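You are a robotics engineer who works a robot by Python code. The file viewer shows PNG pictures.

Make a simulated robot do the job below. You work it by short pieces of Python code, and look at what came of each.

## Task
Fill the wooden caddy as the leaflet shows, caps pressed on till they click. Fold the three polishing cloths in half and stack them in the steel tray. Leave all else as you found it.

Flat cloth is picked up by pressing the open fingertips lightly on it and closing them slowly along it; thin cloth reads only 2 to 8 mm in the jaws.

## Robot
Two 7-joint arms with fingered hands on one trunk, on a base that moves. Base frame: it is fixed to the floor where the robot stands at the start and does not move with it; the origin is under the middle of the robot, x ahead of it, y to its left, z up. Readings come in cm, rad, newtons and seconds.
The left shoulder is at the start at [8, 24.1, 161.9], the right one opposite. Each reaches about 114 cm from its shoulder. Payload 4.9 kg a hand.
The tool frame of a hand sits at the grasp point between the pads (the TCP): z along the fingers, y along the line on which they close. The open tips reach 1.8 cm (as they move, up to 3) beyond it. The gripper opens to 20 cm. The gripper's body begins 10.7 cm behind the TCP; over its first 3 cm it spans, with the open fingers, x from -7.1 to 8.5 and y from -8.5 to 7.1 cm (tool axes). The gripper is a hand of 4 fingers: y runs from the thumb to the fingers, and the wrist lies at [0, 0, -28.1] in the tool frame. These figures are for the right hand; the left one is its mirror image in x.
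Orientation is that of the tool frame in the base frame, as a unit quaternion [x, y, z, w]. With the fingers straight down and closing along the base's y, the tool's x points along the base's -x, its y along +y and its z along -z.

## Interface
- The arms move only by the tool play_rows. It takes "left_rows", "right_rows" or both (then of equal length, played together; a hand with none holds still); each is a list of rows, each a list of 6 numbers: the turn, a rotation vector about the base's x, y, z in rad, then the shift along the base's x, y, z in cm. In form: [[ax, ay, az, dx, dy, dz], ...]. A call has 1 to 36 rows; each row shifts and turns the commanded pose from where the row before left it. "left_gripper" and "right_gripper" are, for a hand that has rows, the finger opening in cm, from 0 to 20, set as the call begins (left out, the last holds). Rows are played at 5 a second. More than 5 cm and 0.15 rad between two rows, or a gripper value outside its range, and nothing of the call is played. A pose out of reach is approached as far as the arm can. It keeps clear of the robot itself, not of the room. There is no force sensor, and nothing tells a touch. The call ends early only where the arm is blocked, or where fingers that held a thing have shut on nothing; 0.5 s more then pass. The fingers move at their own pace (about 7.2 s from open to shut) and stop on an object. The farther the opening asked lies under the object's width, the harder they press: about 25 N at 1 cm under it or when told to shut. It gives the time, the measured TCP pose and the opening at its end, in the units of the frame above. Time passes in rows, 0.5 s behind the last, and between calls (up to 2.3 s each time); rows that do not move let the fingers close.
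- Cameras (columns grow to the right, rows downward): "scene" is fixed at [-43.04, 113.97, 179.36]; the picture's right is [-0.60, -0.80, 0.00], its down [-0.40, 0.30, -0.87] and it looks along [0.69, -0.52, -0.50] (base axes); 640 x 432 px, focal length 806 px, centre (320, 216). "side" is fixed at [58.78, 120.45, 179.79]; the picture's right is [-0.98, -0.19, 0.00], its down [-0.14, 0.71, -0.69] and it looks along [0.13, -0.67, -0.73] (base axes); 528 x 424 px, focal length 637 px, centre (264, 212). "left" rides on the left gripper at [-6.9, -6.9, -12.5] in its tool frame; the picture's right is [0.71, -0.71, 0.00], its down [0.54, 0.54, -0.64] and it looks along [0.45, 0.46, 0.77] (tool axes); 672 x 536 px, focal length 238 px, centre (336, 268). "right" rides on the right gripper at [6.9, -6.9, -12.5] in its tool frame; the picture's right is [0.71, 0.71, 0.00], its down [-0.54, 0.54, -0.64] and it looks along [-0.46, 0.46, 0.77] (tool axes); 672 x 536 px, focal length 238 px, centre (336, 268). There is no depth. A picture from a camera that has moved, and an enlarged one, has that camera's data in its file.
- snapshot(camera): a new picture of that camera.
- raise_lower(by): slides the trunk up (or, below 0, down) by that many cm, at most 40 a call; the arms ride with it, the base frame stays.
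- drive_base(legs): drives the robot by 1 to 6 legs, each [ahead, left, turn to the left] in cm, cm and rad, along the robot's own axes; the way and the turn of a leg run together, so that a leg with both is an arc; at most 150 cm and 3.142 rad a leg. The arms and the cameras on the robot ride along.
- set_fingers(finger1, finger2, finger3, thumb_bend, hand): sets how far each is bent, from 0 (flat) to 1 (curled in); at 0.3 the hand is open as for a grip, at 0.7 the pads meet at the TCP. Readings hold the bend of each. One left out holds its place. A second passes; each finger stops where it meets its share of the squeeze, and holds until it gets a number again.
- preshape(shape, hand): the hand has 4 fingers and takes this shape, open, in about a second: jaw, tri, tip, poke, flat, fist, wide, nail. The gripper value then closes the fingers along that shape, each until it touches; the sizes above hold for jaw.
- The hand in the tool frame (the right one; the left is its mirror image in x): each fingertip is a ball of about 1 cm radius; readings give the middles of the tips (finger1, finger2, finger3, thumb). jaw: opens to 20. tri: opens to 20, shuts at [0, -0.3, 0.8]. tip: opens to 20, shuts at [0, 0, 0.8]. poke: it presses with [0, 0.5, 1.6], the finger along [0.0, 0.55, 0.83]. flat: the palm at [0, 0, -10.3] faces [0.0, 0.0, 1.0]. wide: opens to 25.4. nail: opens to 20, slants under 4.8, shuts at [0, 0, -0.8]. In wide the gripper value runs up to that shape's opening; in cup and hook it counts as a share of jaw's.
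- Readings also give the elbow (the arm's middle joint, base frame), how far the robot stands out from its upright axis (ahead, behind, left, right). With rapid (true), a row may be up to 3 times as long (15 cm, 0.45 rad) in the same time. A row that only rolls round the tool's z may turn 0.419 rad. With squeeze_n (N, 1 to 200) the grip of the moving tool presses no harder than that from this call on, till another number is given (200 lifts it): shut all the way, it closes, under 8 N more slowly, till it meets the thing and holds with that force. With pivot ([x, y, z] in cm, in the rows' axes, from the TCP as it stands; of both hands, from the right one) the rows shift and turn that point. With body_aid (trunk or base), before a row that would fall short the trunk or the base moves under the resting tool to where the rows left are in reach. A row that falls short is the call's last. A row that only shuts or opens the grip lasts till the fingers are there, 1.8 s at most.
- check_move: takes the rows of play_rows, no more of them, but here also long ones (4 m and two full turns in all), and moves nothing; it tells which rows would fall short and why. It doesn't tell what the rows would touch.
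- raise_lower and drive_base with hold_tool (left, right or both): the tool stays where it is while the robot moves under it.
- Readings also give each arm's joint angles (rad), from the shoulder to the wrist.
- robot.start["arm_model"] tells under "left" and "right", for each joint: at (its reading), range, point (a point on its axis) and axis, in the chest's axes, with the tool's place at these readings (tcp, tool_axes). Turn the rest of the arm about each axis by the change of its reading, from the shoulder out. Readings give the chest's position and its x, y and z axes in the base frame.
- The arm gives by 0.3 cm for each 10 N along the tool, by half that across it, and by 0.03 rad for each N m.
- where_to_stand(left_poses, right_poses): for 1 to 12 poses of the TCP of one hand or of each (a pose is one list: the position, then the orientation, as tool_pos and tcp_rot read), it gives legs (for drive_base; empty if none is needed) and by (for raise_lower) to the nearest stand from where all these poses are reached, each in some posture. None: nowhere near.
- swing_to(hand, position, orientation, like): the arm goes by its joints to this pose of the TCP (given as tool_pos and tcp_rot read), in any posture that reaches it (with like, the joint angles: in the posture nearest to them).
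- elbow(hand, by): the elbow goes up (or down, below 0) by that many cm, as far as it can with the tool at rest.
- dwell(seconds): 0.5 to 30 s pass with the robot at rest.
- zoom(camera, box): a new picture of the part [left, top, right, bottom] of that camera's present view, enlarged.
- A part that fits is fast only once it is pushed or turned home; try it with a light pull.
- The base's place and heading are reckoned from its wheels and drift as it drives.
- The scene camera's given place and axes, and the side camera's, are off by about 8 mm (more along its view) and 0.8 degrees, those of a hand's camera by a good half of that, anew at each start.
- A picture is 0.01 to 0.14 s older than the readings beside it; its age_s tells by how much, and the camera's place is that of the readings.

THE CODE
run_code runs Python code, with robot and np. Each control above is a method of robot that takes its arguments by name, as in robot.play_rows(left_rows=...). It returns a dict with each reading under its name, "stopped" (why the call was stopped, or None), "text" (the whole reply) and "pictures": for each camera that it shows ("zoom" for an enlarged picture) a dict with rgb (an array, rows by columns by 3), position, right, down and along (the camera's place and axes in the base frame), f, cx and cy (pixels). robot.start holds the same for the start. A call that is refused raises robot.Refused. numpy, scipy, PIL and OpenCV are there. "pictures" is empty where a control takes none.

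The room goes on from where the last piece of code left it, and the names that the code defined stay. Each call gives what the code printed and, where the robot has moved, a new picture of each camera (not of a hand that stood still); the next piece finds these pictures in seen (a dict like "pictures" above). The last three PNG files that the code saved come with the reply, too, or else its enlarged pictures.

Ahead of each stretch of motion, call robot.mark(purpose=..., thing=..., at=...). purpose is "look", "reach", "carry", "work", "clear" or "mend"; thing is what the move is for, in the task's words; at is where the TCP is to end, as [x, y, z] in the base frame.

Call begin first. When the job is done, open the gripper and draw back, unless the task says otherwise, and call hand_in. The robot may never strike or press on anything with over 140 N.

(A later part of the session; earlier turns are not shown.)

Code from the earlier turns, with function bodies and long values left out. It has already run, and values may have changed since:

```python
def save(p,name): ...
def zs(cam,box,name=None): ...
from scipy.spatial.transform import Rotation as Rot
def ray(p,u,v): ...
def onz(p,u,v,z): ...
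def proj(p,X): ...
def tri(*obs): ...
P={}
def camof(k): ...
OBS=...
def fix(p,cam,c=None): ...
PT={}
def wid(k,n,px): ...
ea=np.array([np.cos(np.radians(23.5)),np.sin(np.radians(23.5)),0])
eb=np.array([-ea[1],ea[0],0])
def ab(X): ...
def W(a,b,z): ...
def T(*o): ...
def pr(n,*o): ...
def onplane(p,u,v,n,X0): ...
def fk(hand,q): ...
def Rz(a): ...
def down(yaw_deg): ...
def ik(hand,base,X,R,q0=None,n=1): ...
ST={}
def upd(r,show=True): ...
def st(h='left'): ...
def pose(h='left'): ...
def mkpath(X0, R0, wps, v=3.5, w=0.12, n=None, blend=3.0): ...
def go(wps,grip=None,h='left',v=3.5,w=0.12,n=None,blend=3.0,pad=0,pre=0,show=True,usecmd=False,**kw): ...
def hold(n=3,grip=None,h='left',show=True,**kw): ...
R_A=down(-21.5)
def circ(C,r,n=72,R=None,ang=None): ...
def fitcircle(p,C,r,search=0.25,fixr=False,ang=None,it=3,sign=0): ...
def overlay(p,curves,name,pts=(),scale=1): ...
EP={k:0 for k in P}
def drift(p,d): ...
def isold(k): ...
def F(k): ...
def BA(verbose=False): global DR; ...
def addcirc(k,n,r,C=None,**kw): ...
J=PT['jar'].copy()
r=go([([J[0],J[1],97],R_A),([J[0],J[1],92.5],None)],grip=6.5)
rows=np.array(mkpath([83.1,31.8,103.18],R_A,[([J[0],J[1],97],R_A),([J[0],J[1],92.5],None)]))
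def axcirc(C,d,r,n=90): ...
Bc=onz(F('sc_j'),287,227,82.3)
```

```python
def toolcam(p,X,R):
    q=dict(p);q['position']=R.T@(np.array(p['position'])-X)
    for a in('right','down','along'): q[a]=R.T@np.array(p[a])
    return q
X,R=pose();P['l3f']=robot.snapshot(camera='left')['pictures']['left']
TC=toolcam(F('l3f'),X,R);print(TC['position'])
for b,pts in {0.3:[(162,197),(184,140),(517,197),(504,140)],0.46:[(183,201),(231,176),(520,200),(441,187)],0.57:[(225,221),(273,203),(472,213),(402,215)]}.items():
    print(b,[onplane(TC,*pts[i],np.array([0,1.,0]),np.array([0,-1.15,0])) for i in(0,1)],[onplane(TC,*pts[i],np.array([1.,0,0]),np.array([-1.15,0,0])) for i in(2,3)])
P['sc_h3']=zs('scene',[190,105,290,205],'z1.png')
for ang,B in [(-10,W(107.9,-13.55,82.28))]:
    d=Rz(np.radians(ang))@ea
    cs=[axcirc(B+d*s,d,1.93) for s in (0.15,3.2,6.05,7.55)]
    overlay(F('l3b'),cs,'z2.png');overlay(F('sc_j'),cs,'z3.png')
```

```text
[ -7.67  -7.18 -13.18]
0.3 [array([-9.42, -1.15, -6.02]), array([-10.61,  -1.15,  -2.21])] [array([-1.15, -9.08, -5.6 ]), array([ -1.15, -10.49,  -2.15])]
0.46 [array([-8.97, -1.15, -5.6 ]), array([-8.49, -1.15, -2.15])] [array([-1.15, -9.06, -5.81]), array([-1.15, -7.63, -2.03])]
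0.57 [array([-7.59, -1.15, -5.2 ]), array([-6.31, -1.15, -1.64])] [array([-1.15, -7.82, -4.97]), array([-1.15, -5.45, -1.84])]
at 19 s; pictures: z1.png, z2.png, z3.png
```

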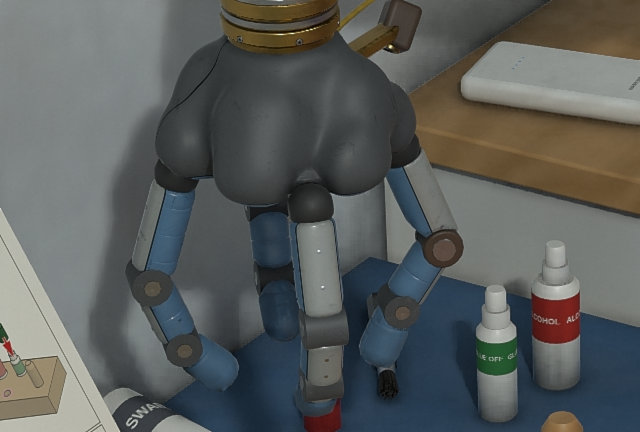

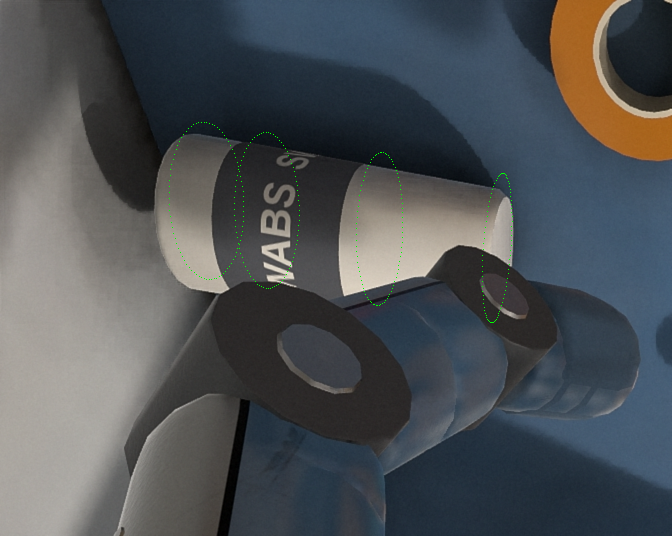

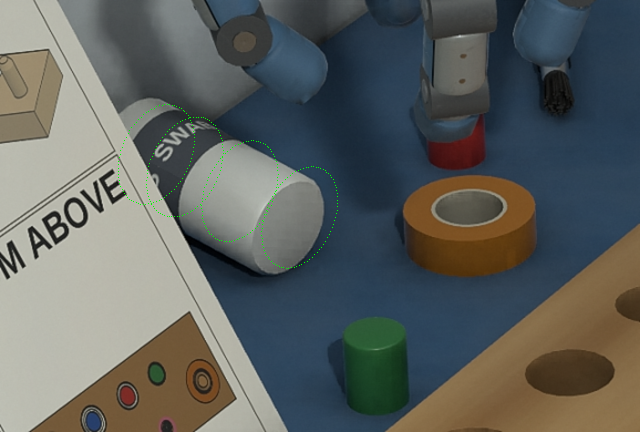

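```python
robot.mark(purpose='mend',thing='swab jar (fallen over)',at=list(W(112,-14,83)))
r=upd(robot.set_fingers(finger1=0.5,finger2=0.5,finger3=1.0,thumb_bend=1.0,hand='left'));st()
P['sc_h4']=zs('scene',[190,105,290,205],'z1.png')
P['si_h4']=zs('side',[110,80,230,200],'z2.png')
```

```text
t 19.9 left [97.78, 29.2, 92.41] ab [101.31 -12.21  92.41] [0.187, 0.982, -0.001, 0.002] gap 5.13 fingers bend [0.5, 0.5, 0.74, 0.79]
  tips [[-5.96, -0.03, 0.81], [0.01, 5.98, 0.76], [0.95, 0.09, -0.48], [-0.05, 1.32, -1.79]] q [0.499, 1.084, 1.318, 1.267, -1.025, -1.642, 0.026] el [77.8, -7.3, 120.0] base [18.87, -28.08, -0.514] chest [19.54, -27.92, 139.94]
at 20 s; pictures: scene, left, side, z1.png, z2.png
```

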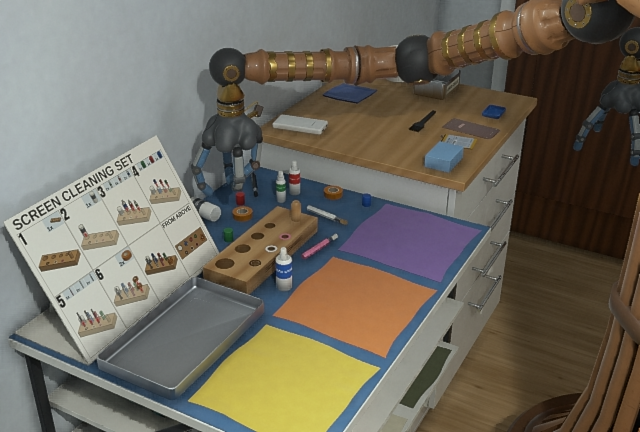

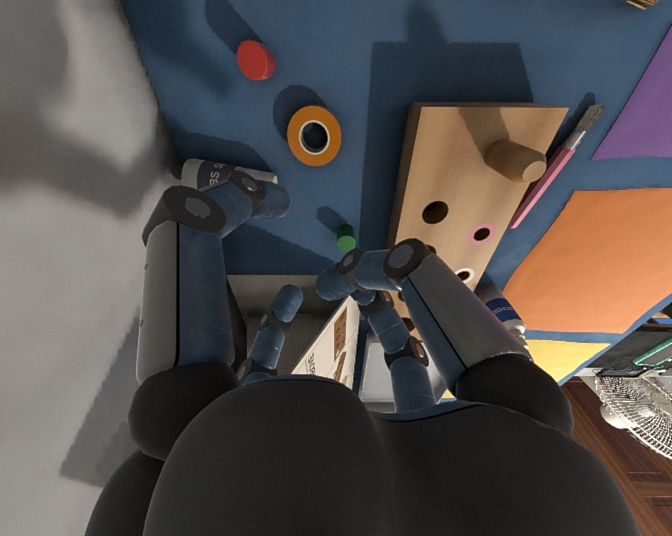

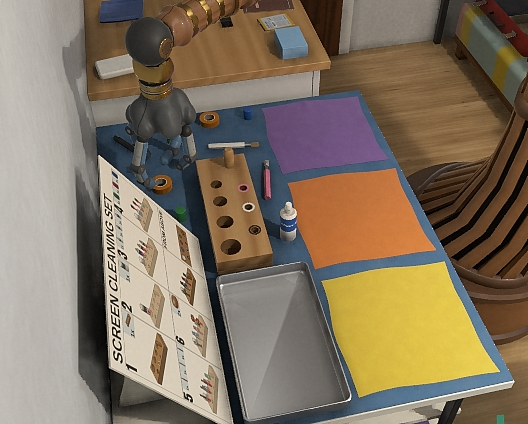

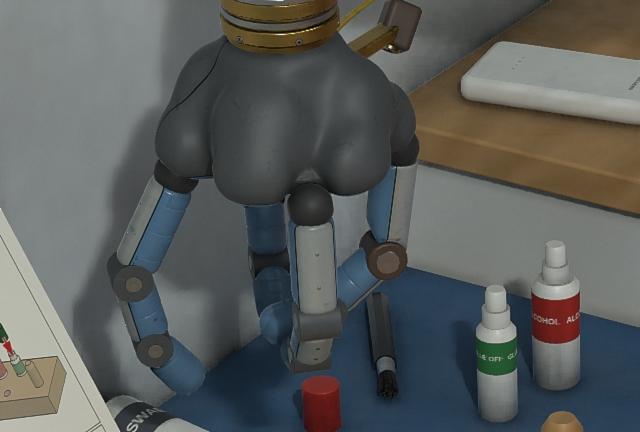

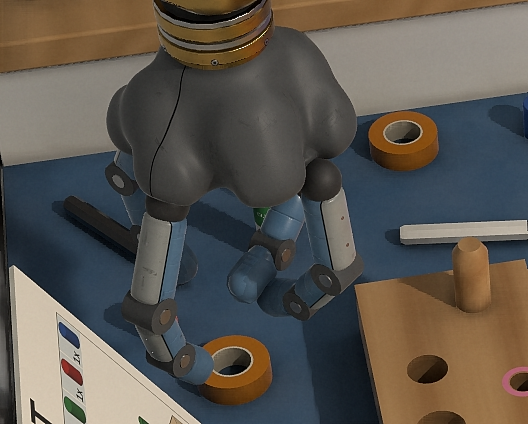

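```python
def RL(psi,th): return Rz(np.radians(psi))@Rot.from_rotvec(eb*np.radians(th)).as_matrix()@R_A
def tcp_for(Pp,R,rho): return np.array(Pp)-R@np.array([-rho/2**.5,rho/2**.5,0.8])
def basepose():
    b=ST['robot x, y, heading'];return (b[0],b[1],b[2],ST['chest position'][2])
def simq(wps,h='left',start=None,q=None,base=None,every=1,**kw):
    X,R=pose(h) if start is None else start;q=np.array(ST[h+'_joint angles']) if q is None else q
    rows=mkpath(X,R,wps,**kw);Q=[];em=0;zel=999
    for row in rows:
        X=X+np.array(row[3:]);R=Rot.from_rotvec(row[:3]).as_matrix()@R
        q,e,el=ik(h,base or basepose(),X,R,q);Q.append(q);em=max(em,e);zel=min(zel,el[2])
    Q=np.array(Q);print(len(rows),'rows; min',Q.min(0),'max',Q.max(0),'end',q,'err %.2f elbow z %.0f'%(em,zel),el)
    return (X,R),q
def chk(wps,h='left',**kw):
    rows=mkpath(*pose(h),wps,**kw)
    t=robot.check_move(**{h+'_rows':rows[:36]})['text'];print(t)
JB=W(108.0,-13.0,82.28);jd=Rz(np.radians(-12))@ea
R1=RL(-12,-7);G1=tcp_for(JB+3*jd+[0,0,0.2],R1,2.93);print(G1,ab(G1))
s,q=simq([(G1+[0,0,5.5],R1),(G1,None)])
R2=RL(-90,0);L1=tcp_for(W(68,-1,82.5),R2,2.93)
s,q=simq([(G1+[0,0,14],R1),(L1+[0,0,14],R2),(L1,None)],start=s,q=q)
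R3=RL(-90,60);G2=tcp_for(W(68,-4.5,82.4),R3,2.93)
s,q=simq([(G2,R3)],start=s,q=q)
for psi in (-90,-45,-10,60,90):
    R4=RL(psi,-30);I=tcp_for(PT['H1']+[0,0,7.5],R4,2.93)
    print(psi);simq([(G2+[0,0,14],R3),(I+[0,0,5],R4),(I,None)],start=s,q=q)
```

```text
[104.22  31.14  82.92] [107.99 -13.    82.92]
6 rows; min [ 0.52  1.04  1.3   0.92 -1.01 -1.61 -0.07] max [ 0.64  1.08  1.31  1.22 -0.91 -1.36  0.02] end [ 0.64  1.04  1.31  0.92 -0.91 -1.36 -0.04] err 0.00 elbow z 118 [ 76.34  -2.13 118.37]
23 rows; min [ 0.36  0.77  1.25  0.94 -0.98 -1.96 -2.29] max [ 0.63  1.14  1.74  2.12 -0.77 -1.38 -0.05] end [ 0.36  0.77  1.74  1.97 -0.77 -1.74 -2.2 ] err 0.00 elbow z 107 [ 68.98 -11.76 107.47]
11 rows; min [-0.61  0.7   1.76  1.94 -1.54 -1.7  -2.18] max [ 0.32  0.76  2.13  2.1  -0.77 -0.96 -1.14] end [-0.61  0.7   2.13  1.94 -1.54 -0.96 -1.14] err 0.00 elbow z 105 [ 53.01 -34.28 104.59]
-90
21 rows; min [-0.61  0.71  1.58  0.81 -1.53 -1.81 -2.15] max [ 1.18  1.35  2.12  2.21 -1.21 -0.96 -1.17] end [ 1.18  1.3   1.71  0.81 -1.23 -1.76 -1.9 ] err 0.00 elbow z 105 [ 69.12  18.75 127.31]
-45
22 rows; min [-0.61  0.71  1.64  1.42 -1.53 -1.66 -1.74] max [ 0.94  1.39  2.12  2.2  -0.99 -0.96 -1.17] end [ 0.94  1.34  1.86  1.42 -0.99 -1.62 -1.56] err 0.00 elbow z 105 [ 75.76  10.5  128.73]
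-10
25 rows; min [-0.61  0.71  1.68  1.74 -1.53 -1.45 -1.45] max [ 0.73  1.4   2.12  2.2  -0.77 -0.96 -1.13] end [ 0.73  1.36  1.94  1.74 -0.77 -1.41 -1.14] err 0.00 elbow z 105 [ 79.61   1.91 129.18]
60
31 rows; min [-0.61  0.71  1.63  1.76 -1.55 -1.18 -1.44] max [ 0.31  1.23  2.12  2.19 -1.04 -0.92  0.56] end [ 0.31  1.18  1.8   1.76 -1.04 -0.92  0.56] err 0.00 elbow z 105 [ 79.09 -15.34 122.4 ]
90
34 rows; min [-0.61  0.71  1.5   1.52 -1.7  -1.31 -1.43] max [ 0.36  1.11  2.12  2.19 -1.39 -0.96  1.47] end [ 0.36  1.06  1.57  1.52 -1.39 -1.13  1.47] err 0.00 elbow z 105 [ 77.23 -12.88 118.21]
at 20 s; pictures: none, as the robot has not moved
```

```python
robot.mark(purpose='mend',thing='swab jar (fallen over)',at=list(G1))
r=upd(robot.set_fingers(finger1=0.52,finger2=0.52,finger3=0.63,thumb_bend=0.63,hand='left'))
r=go([(G1+[0,0,5.5]-1.0*ea,R1)],v=2.5,squeeze_n=10)
P['l4']=zs('left',[200,130,440,330])
d=jd;cs=[axcirc(JB+d*s,d,1.93) for s in (0.15,3.2,6.05,7.55)]
overlay(F('l4'),cs,'z1.png')
P['sc_h5']=zs('scene',[160,110,290,240],'z2.png')
```

```text
t 22.7 left [103.31, 30.66, 88.43] ab [106.97 -13.08  88.43] [0.288, 0.956, 0.03, 0.053] gap 4.64 fingers bend [0.52, 0.52, 0.63, 0.63]
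  tips [[-5.52, 0.01, 0.8], [0.0, 5.52, 0.74], [2.73, -0.02, 0.77], [0.04, -2.71, 0.79]] q [0.559, 1.073, 1.314, 1.105, -0.92, -1.477, -0.11] el [77.3, -4.9, 119.4] base [18.87, -28.08, -0.514] chest [19.54, -27.91, 139.83]
at 23 s; pictures: scene, left, side, z1.png, z2.png
```

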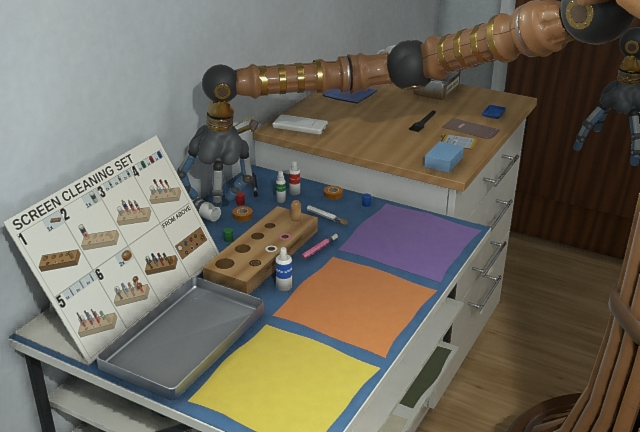

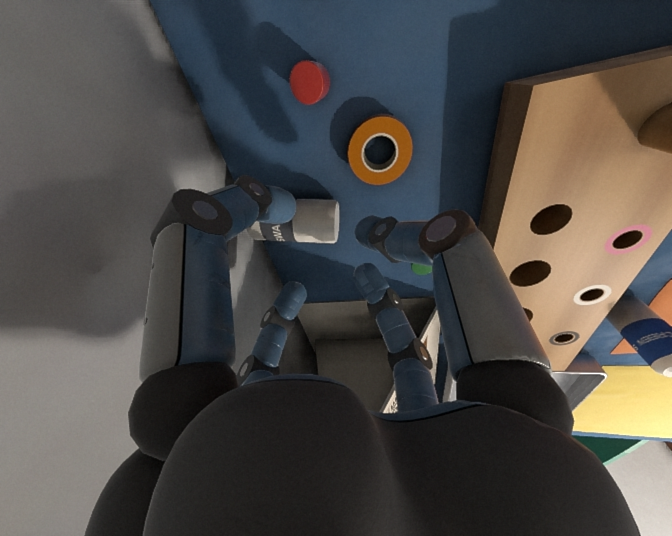

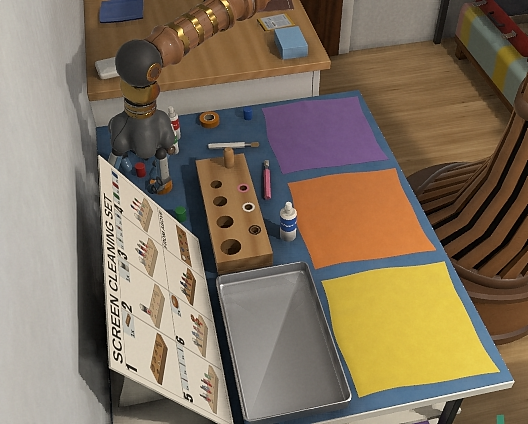

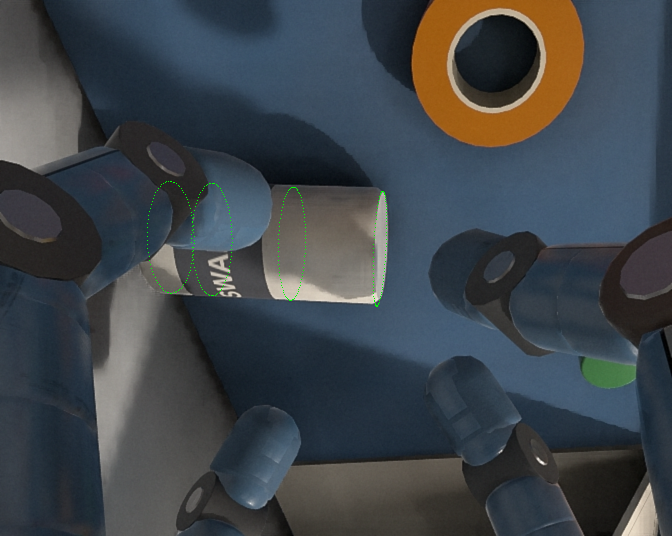

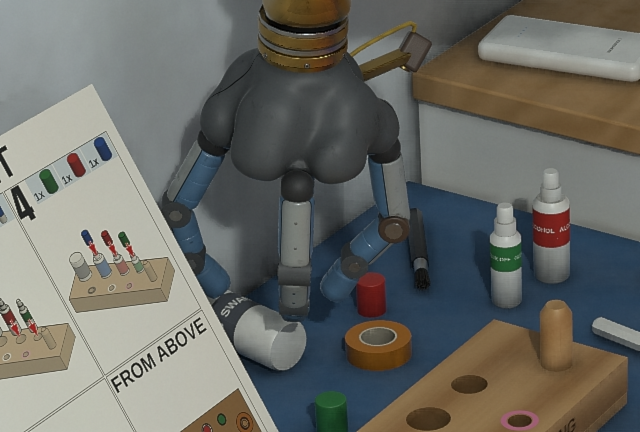

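```python
addcirc('l4','tapeA',1.22,search=0.1)
G1b=G1-0.2*jd
r=go([(G1b,R1)],v=2.0)
r=upd(robot.set_fingers(finger1=0.65,finger2=0.65,hand='left'));st()
P['l5']=zs('left',[200,130,440,330],'z1.png')
```

```text
l4 tapeA [102.32  24.79  81.68] d [ 0.01 -0.01  0.  ] r 1.232 e 0.003 frac 1.00
t 24.0 left [104.1, 31.13, 82.92] ab [107.88 -12.96  82.92] [0.287, 0.956, 0.027, 0.055] gap 4.6 fingers bend [0.52, 0.52, 0.63, 0.63]
  tips [[-5.52, 0.01, 0.8], [0.0, 5.52, 0.74], [2.73, -0.02, 0.77], [0.04, -2.71, 0.79]] q [0.625, 1.038, 1.307, 0.949, -0.894, -1.375, -0.052] el [76.1, -2.4, 118.1] base [18.87, -28.08, -0.514] chest [19.55, -27.89, 139.83]
t 25.3 left [104.07, 31.14, 82.92] ab [107.86 -12.94  82.92] [0.288, 0.956, 0.027, 0.055] gap 3.91 fingers bend [0.55, 0.54, 0.63, 0.63]
  tips [[-4.57, 0.03, 1.2], [0.07, 4.73, 1.19], [2.73, -0.02, 0.77], [0.04, -2.71, 0.79]] q [0.625, 1.037, 1.309, 0.951, -0.894, -1.375, -0.052] el [76.1, -2.4, 118.0] base [18.87, -28.08, -0.514] chest [19.54, -27.89, 139.83]
at 25 s; pictures: scene, left, side, z1.png
```

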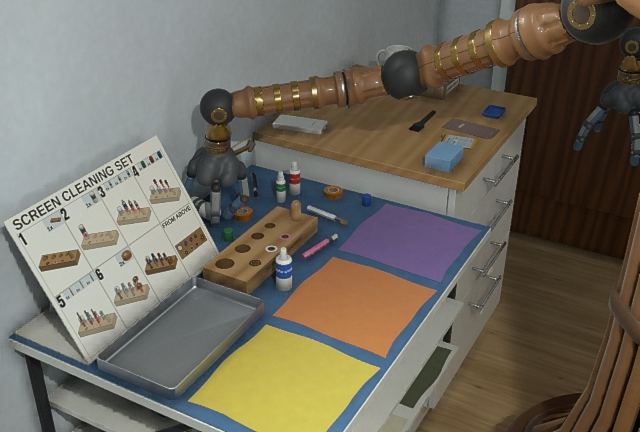

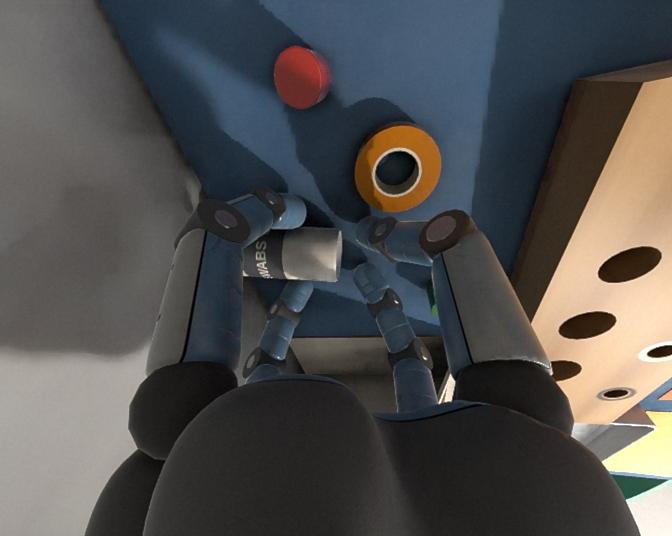

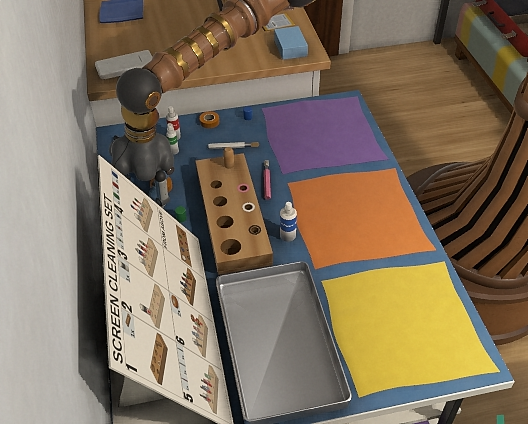

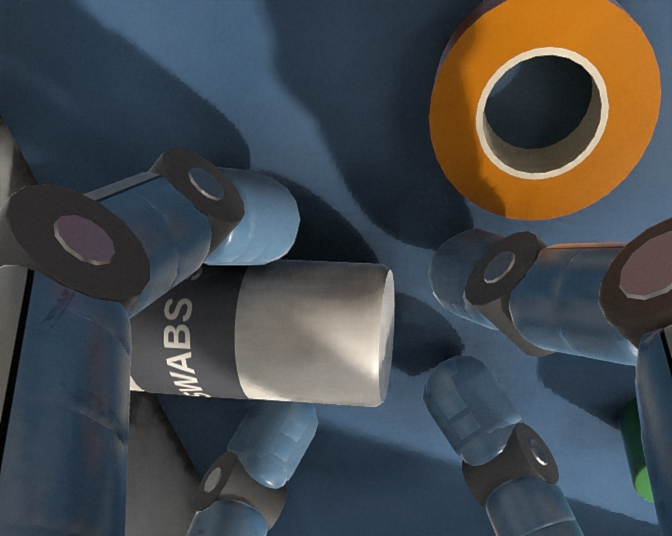

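```python
r=go([(G1b+[0,0,3]-0.7*ea,R1),(G1b+[0,0,6.5]-3*ea,R1)],v=2.0)
P['l6']=zs('left',[200,130,440,330],'z1.png')
P['sc_h6']=zs('scene',[170,140,290,240],'z2.png')
```

```text
t 27.0 left [101.29, 29.96, 89.44] ab [104.84 -12.91  89.44] [0.288, 0.956, 0.03, 0.053] gap 2.09 fingers bend [0.64, 0.64, 0.63, 0.63]
  tips [[-2.38, -0.02, 0.92], [-0.07, 2.54, 0.86], [2.73, -0.02, 0.77], [0.04, -2.71, 0.79]] q [0.51, 1.052, 1.321, 1.22, -0.901, -1.525, -0.155] el [77.1, -6.9, 118.6] base [18.87, -28.08, -0.514] chest [19.54, -27.91, 139.87]
at 27 s; pictures: scene, left, side, z1.png, z2.png
```

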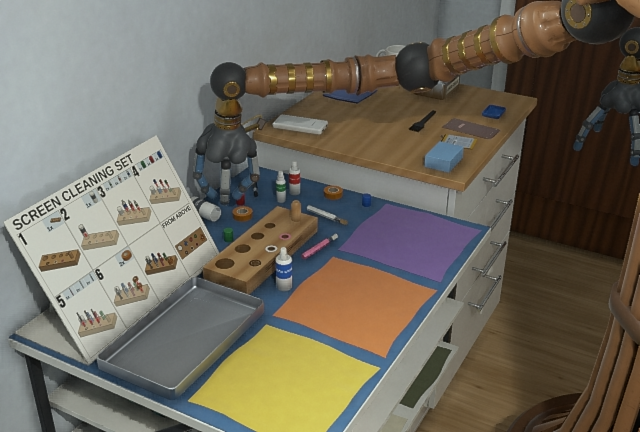

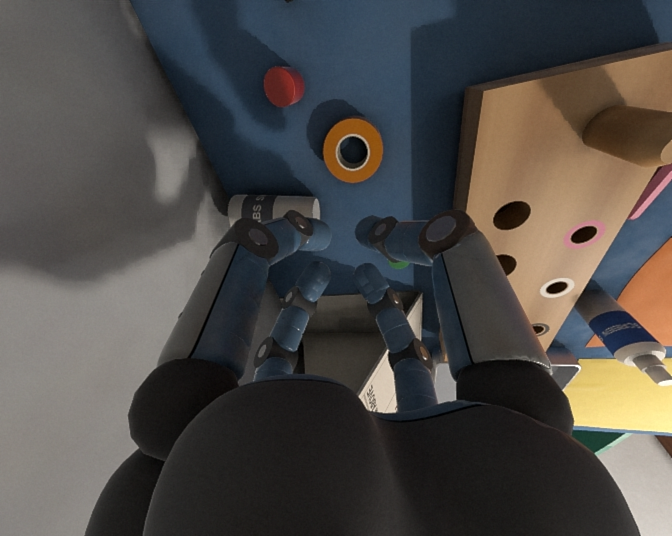

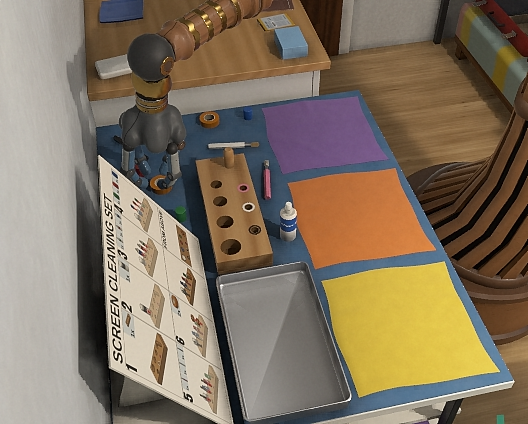

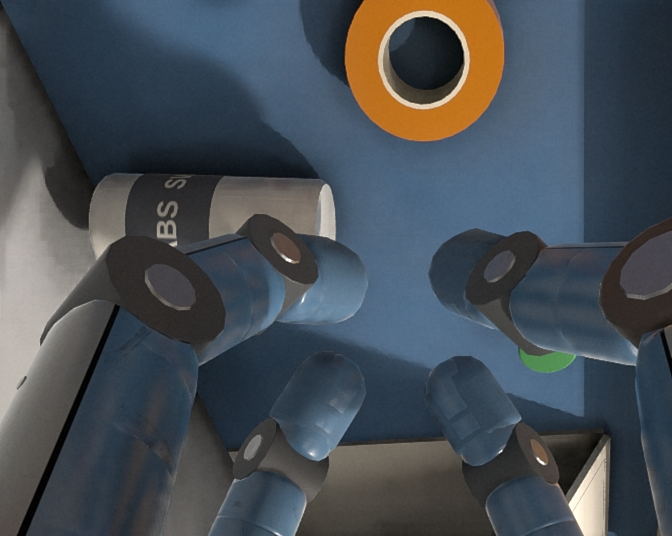

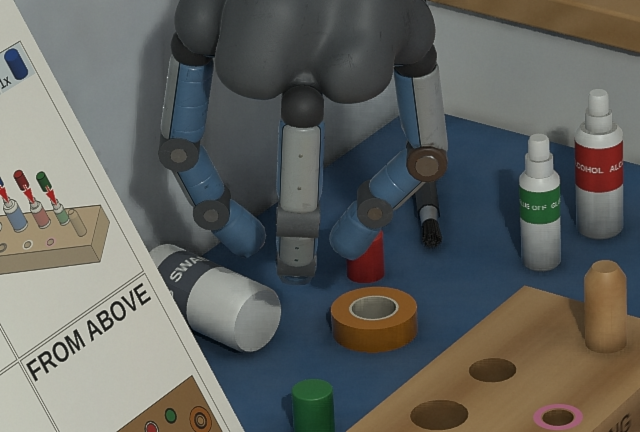

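```python
cs=[axcirc(JB+jd*s,jd,1.93) for s in (0.15,3.2,6.05,7.55)]
def sph(p,C,r=1.0,n=60):
    d=np.array(C)-p['position'];return axcirc(C,d,r,n)
X5=np.array([104.07,31.14,82.92]);R5=Rot.from_quat([0.288,0.956,0.027,0.055]).as_matrix()
t5=[X5+R5@np.array(t) for t in [[-4.57,0.03,1.2],[0.07,4.73,1.19],[2.73,-0.02,0.77],[0.04,-2.71,0.79]]]
print([ab(t) for t in t5])
overlay(F('l5'),cs+[sph(F('l5'),t) for t in t5],'z1.png')
def tips(h='left'):
    X,R=pose(h);return [X+R@np.array(t) for t in ST[h+'_fingertips']]
overlay(F('l6'),cs+[sph(F('l6'),t) for t in tips()],'z2.png')
overlay(F('sc_h6'),cs+[sph(F('sc_h6'),t) for t in tips()],'z3.png')
```

```text
[array([110.49, -16.79,  82.14]), array([111.9 , -10.34,  82.13]), array([106.46, -10.69,  81.91]), array([105.67, -14.41,  81.91])]
at 27 s; pictures: z1.png, z2.png, z3.png
```

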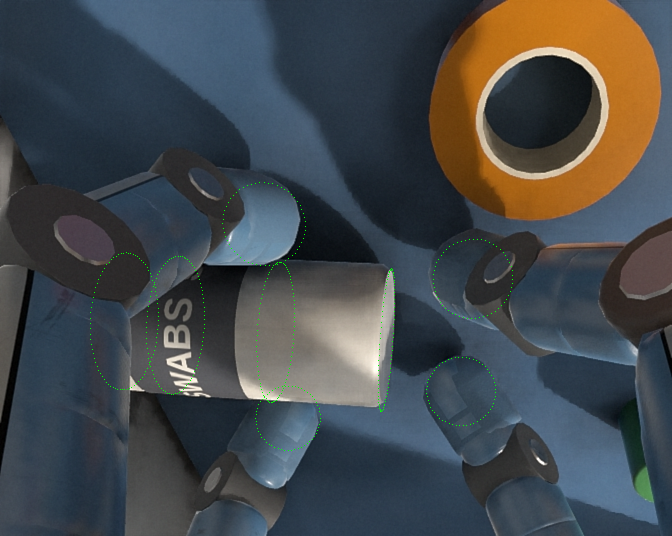

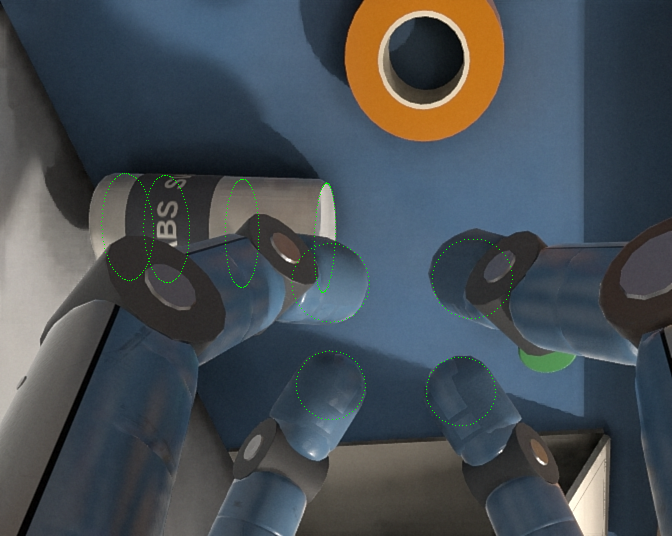

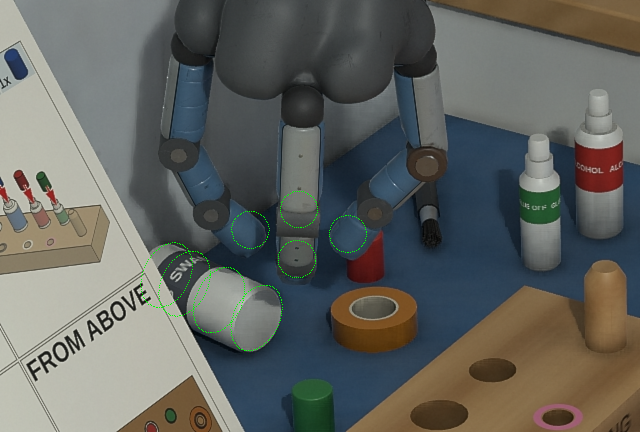

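```python
robot.mark(purpose='mend',thing='swab jar (fallen over)',at=list(G1b))
r=upd(robot.set_fingers(finger1=0.52,finger2=0.52,hand='left'));print(ST['left_bend'],ST['left_fingertips'])
```

```text
[0.61, 0.61, 0.63, 0.63] [[-3.2, -0.02, 0.79], [0.01, 3.35, 0.77], [2.73, -0.02, 0.77], [0.04, -2.71, 0.79]]
at 28 s; pictures: scene, left, side
```

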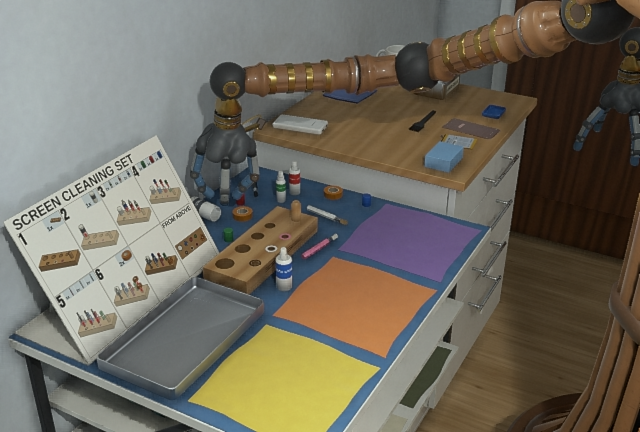

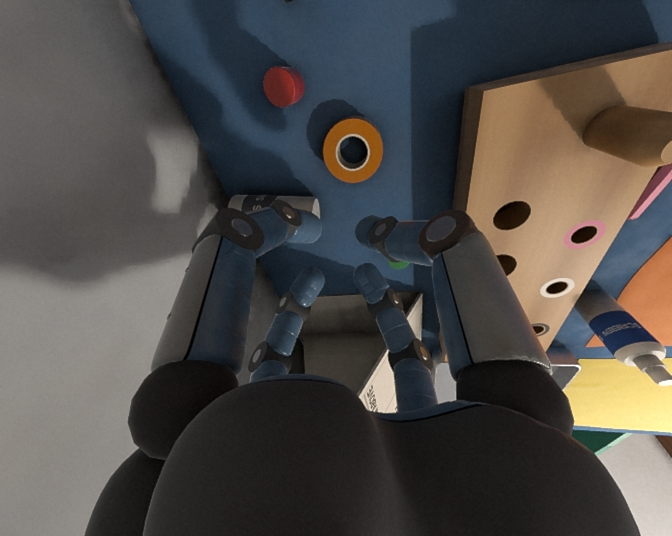

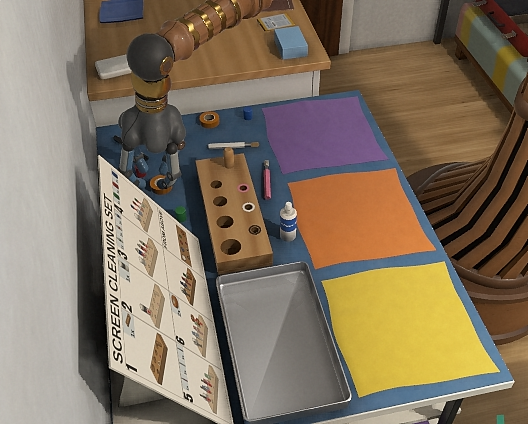

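```python
def settle(h='left',maxn=8,dt=0.6,tol=0.08):
    for i in range(maxn):
        t0=np.array(ST[h+'_fingertips']);upd(robot.dwell(seconds=dt))
        if np.abs(np.array(ST[h+'_fingertips'])-t0).max()<tol: break
    print('settled',i+1,ST['time'],ST[h+'_bend'],ST[h+'_fingertips'])
r=go([(G1b+[0,0,4.5]-0.3*ea,R1)],v=1.0)
if ST['left_bend'][0]>0.535: settle()
r=go([(G1b,R1)],v=2.0)
r=upd(robot.set_fingers(finger1=0.65,finger2=0.65,hand='left'));settle()
P['l5']=zs('left',[200,130,440,330])
overlay(F('l5'),cs+[sph(F('l5'),t) for t in tips()],'z1.png')
```

```text
t 30.0 left [103.71, 30.96, 87.41] ab [107.45 -12.96  87.41] [0.287, 0.956, 0.027, 0.055] gap 4.29 fingers bend [0.54, 0.53, 0.63, 0.63]
  tips [[-5.24, 0.0, 0.79], [0.02, 5.02, 0.9], [2.73, -0.02, 0.77], [0.04, -2.71, 0.79]] q [0.578, 1.079, 1.328, 1.063, -0.927, -1.449, -0.099] el [77.2, -4.1, 119.6] base [18.87, -28.08, -0.514] chest [19.55, -27.9, 139.82]
settled 2 31.2 [0.52, 0.52, 0.63, 0.63] [[-5.42, 0.0, 0.84], [-0.04, 5.39, 0.83], [2.73, -0.02, 0.77], [0.04, -2.71, 0.79]]
t 32.5 left [104.09, 31.05, 82.98] ab [107.84 -13.03  82.98] [0.287, 0.956, 0.027, 0.054] gap 4.6 fingers bend [0.52, 0.52, 0.63, 0.63]
  tips [[-5.42, 0.0, 0.84], [-0.04, 5.39, 0.83], [2.73, -0.02, 0.77], [0.04, -2.71, 0.79]] q [0.62, 1.044, 1.323, 0.955, -0.908, -1.372, -0.056] el [76.2, -2.6, 118.2] base [18.87, -28.08, -0.514] chest [19.54, -27.9, 139.82]
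settled 3 35.6 [0.57, 0.58, 0.63, 0.63] [[-3.78, -0.12, 1.18], [0.15, 3.71, 1.25], [2.73, -0.02, 0.77], [0.04, -2.71, 0.79]]
at 36 s; pictures: scene, left, side, z1.png
```

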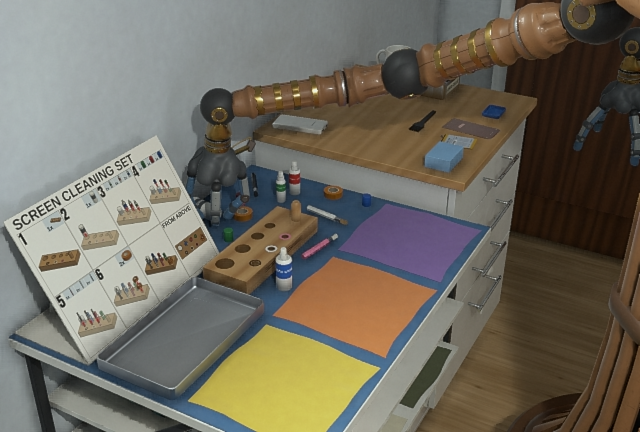

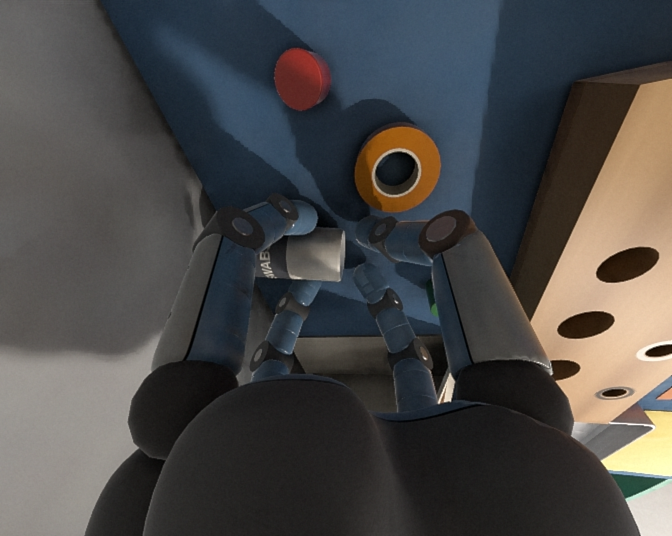

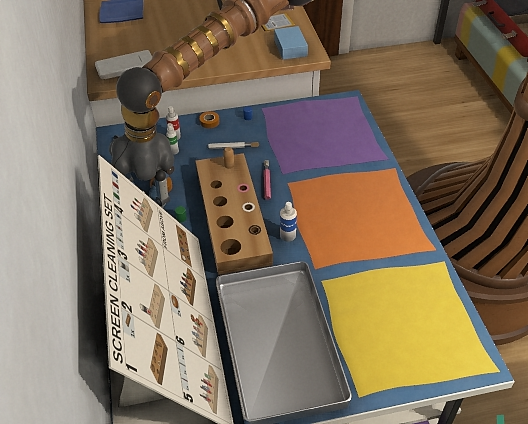

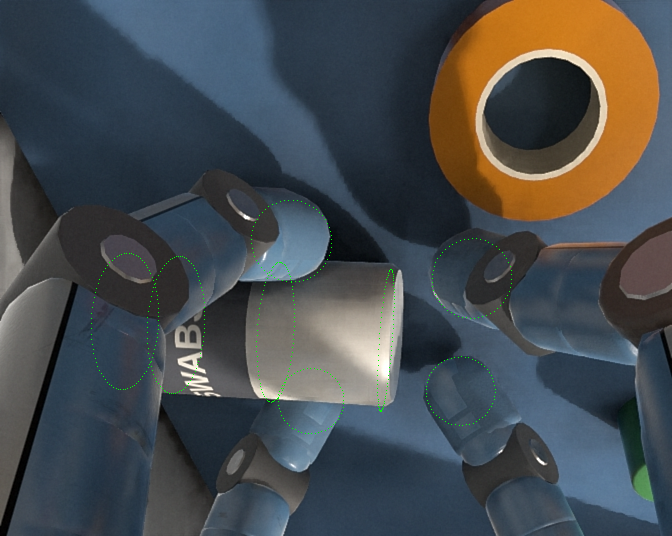

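```python
r=go([(G1b+[0,0,3]-0.7*ea,R1),(G1b+[0,0,7.5]-3*ea,R1)],v=2.0)
P['l6']=zs('left',[200,130,440,330],'z1.png')
P['sc_h6']=zs('scene',[170,140,290,240],'z2.png')
```

```text
t 37.6 left [101.23, 29.95, 90.4] ab [104.78 -12.9   90.4 ] [0.287, 0.956, 0.031, 0.052] gap 3.15 fingers bend [0.57, 0.58, 0.63, 0.63]
  tips [[-3.78, -0.12, 1.18], [0.15, 3.71, 1.25], [2.73, -0.02, 0.77], [0.04, -2.71, 0.79]] q [0.503, 1.066, 1.328, 1.236, -0.916, -1.536, -0.164] el [77.4, -7.1, 119.1] base [18.87, -28.08, -0.514] chest [19.55, -27.91, 139.82]
at 38 s; pictures: scene, left, side, z1.png, z2.png
```

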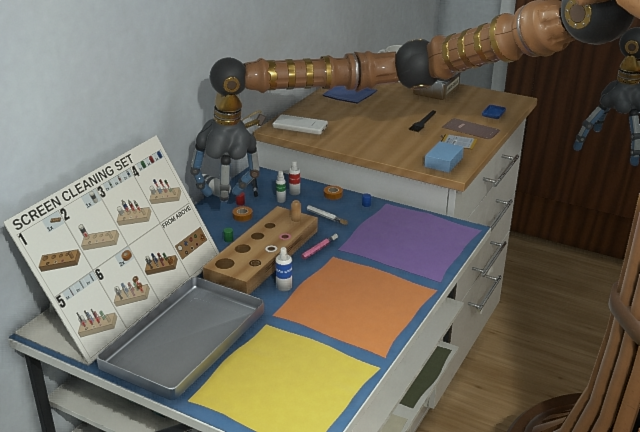

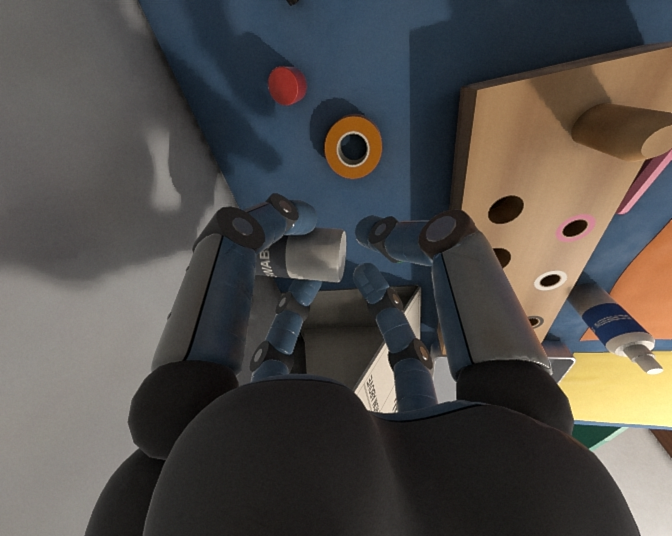

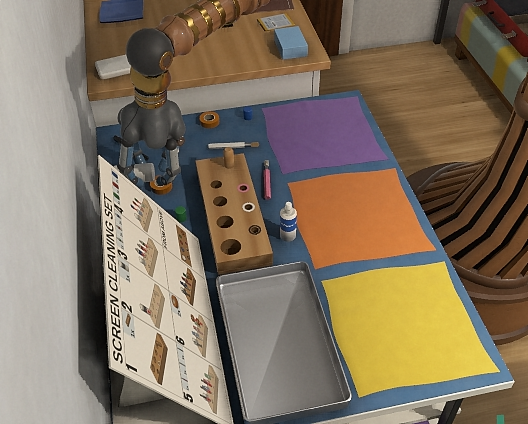

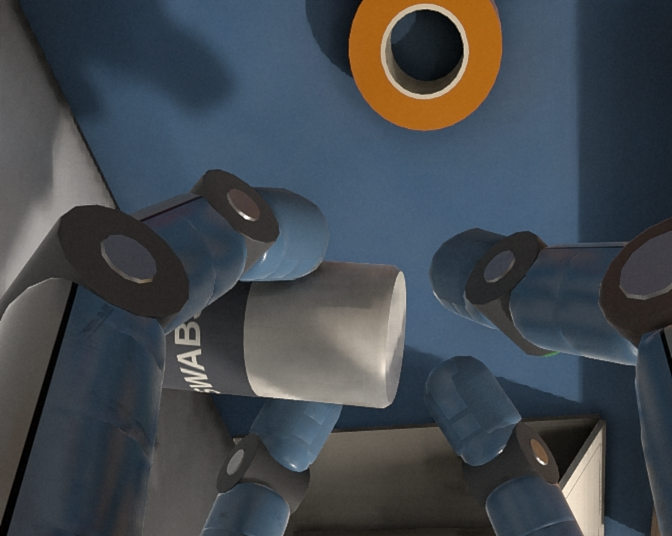

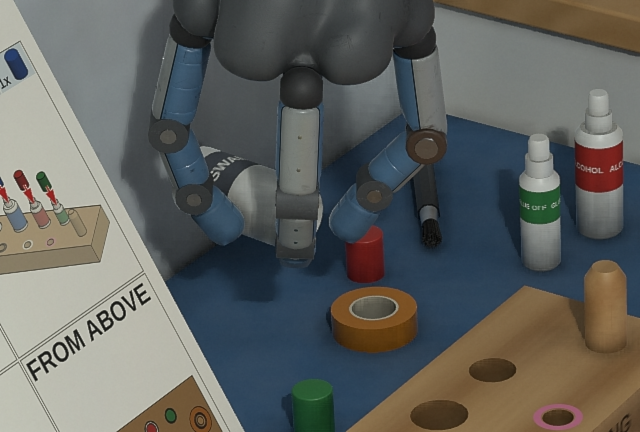

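```python
R2=RL(-90,-7);L1=W(67,2.0,83.2)
robot.mark(purpose='mend',thing='swab jar (lay it in the open to grip its lid end)',at=list(L1))
wps=[(W(98,-12,96),RL(-22,-7)),(W(69,0.5,95),R2),(L1+[0,0,3],R2)]
simq(wps)
r=go(wps,v=3.5,blend=5)
P['l7']=zs('left',[200,130,440,330],'z1.png')
P['sc_h7']=zs('scene',[290,210,420,320],'z2.png')
```

```text
18 rows; min [ 0.42  0.86  1.31  1.26 -1.   -1.96 -2.34] max [ 0.5   1.06  1.71  2.05 -0.79 -1.55 -0.2 ] end [ 0.49  0.86  1.71  1.98 -0.86 -1.85 -2.33] err 0.00 elbow z 110 [ 71.67  -7.73 110.32]
t 41.7 left [60.64, 28.51, 86.29] ab [66.98  1.97 86.29] [0.826, 0.56, -0.014, 0.062] gap 3.15 fingers bend [0.57, 0.58, 0.63, 0.63]
  tips [[-3.78, -0.12, 1.18], [0.15, 3.71, 1.25], [2.73, -0.02, 0.77], [0.04, -2.71, 0.79]] q [0.553, 1.108, 1.866, 1.984, -1.047, -1.639, -2.489] el [77.0, -5.2, 118.8] base [18.87, -28.08, -0.514] chest [19.43, -27.9, 139.87]
at 42 s; pictures: scene, left, side, z1.png, z2.png
```

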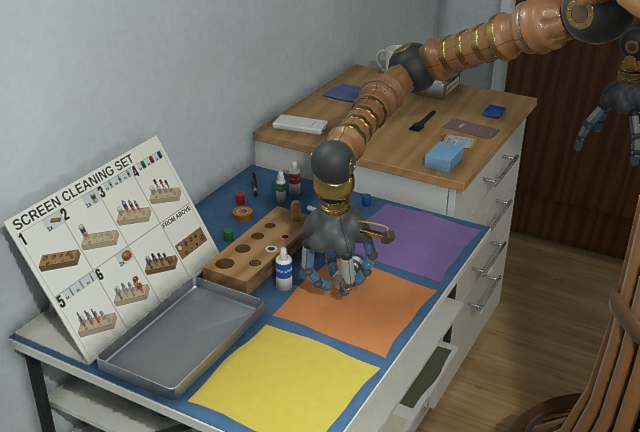

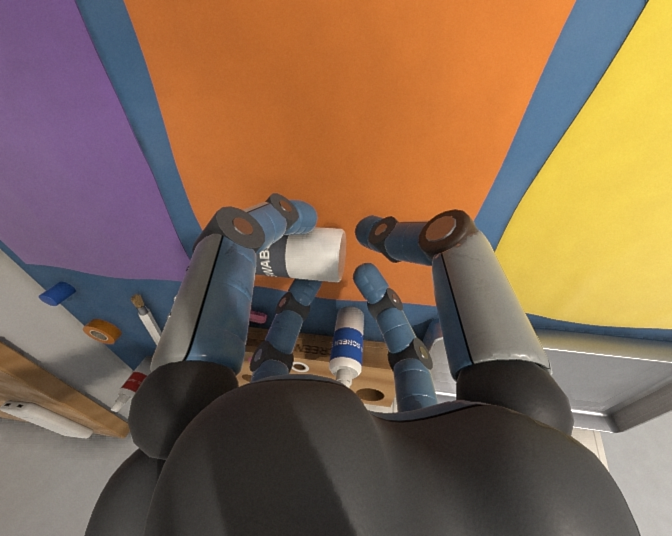

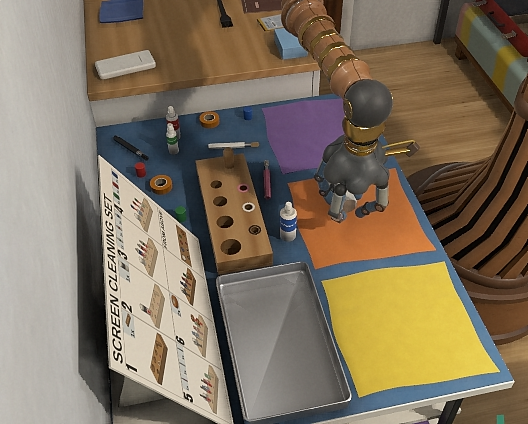

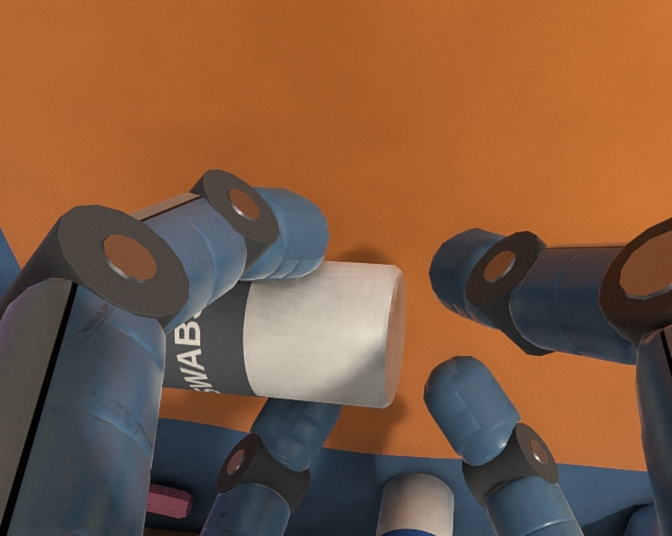

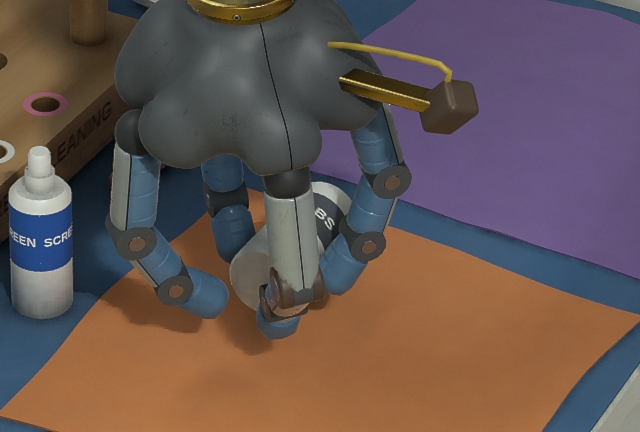

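```python
r=go([(W(67,2.0,83.12),R2)],v=1.5)
r=upd(robot.set_fingers(finger1=0.53,finger2=0.53,hand='left'));settle()
P['l8']=zs('left',[200,130,440,330])
JB2=W(67,2.0-0.1,82.35);jd2=-eb
cs=[axcirc(JB2+jd2*s,jd2,1.93) for s in (0.15,3.6,6.4,7.7)]
overlay(F('l8'),cs+[sph(F('l8'),t) for t in tips()],'z1.png')
P['si_h8']=zs('side',[300,150,410,240]);overlay(F('si_h8'),cs,'z2.png')
```

```text
t 43.1 left [60.68, 28.51, 83.11] ab [67.02  1.95 83.11] [0.825, 0.561, -0.011, 0.06] gap 3.15 fingers bend [0.57, 0.58, 0.63, 0.63]
  tips [[-3.78, -0.12, 1.18], [0.15, 3.71, 1.25], [2.73, -0.02, 0.77], [0.04, -2.71, 0.79]] q [0.55, 1.08, 1.909, 1.941, -1.0, -1.592, -2.471] el [76.3, -5.4, 117.6] base [18.87, -28.08, -0.514] chest [19.41, -27.91, 139.89]
settled 3 46.2 [0.53, 0.53, 0.63, 0.63] [[-5.28, -0.01, 0.93], [0.0, 5.25, 0.75], [2.73, -0.02, 0.77], [0.04, -2.71, 0.79]]
at 46 s; pictures: scene, left, side, z1.png, z2.png
```

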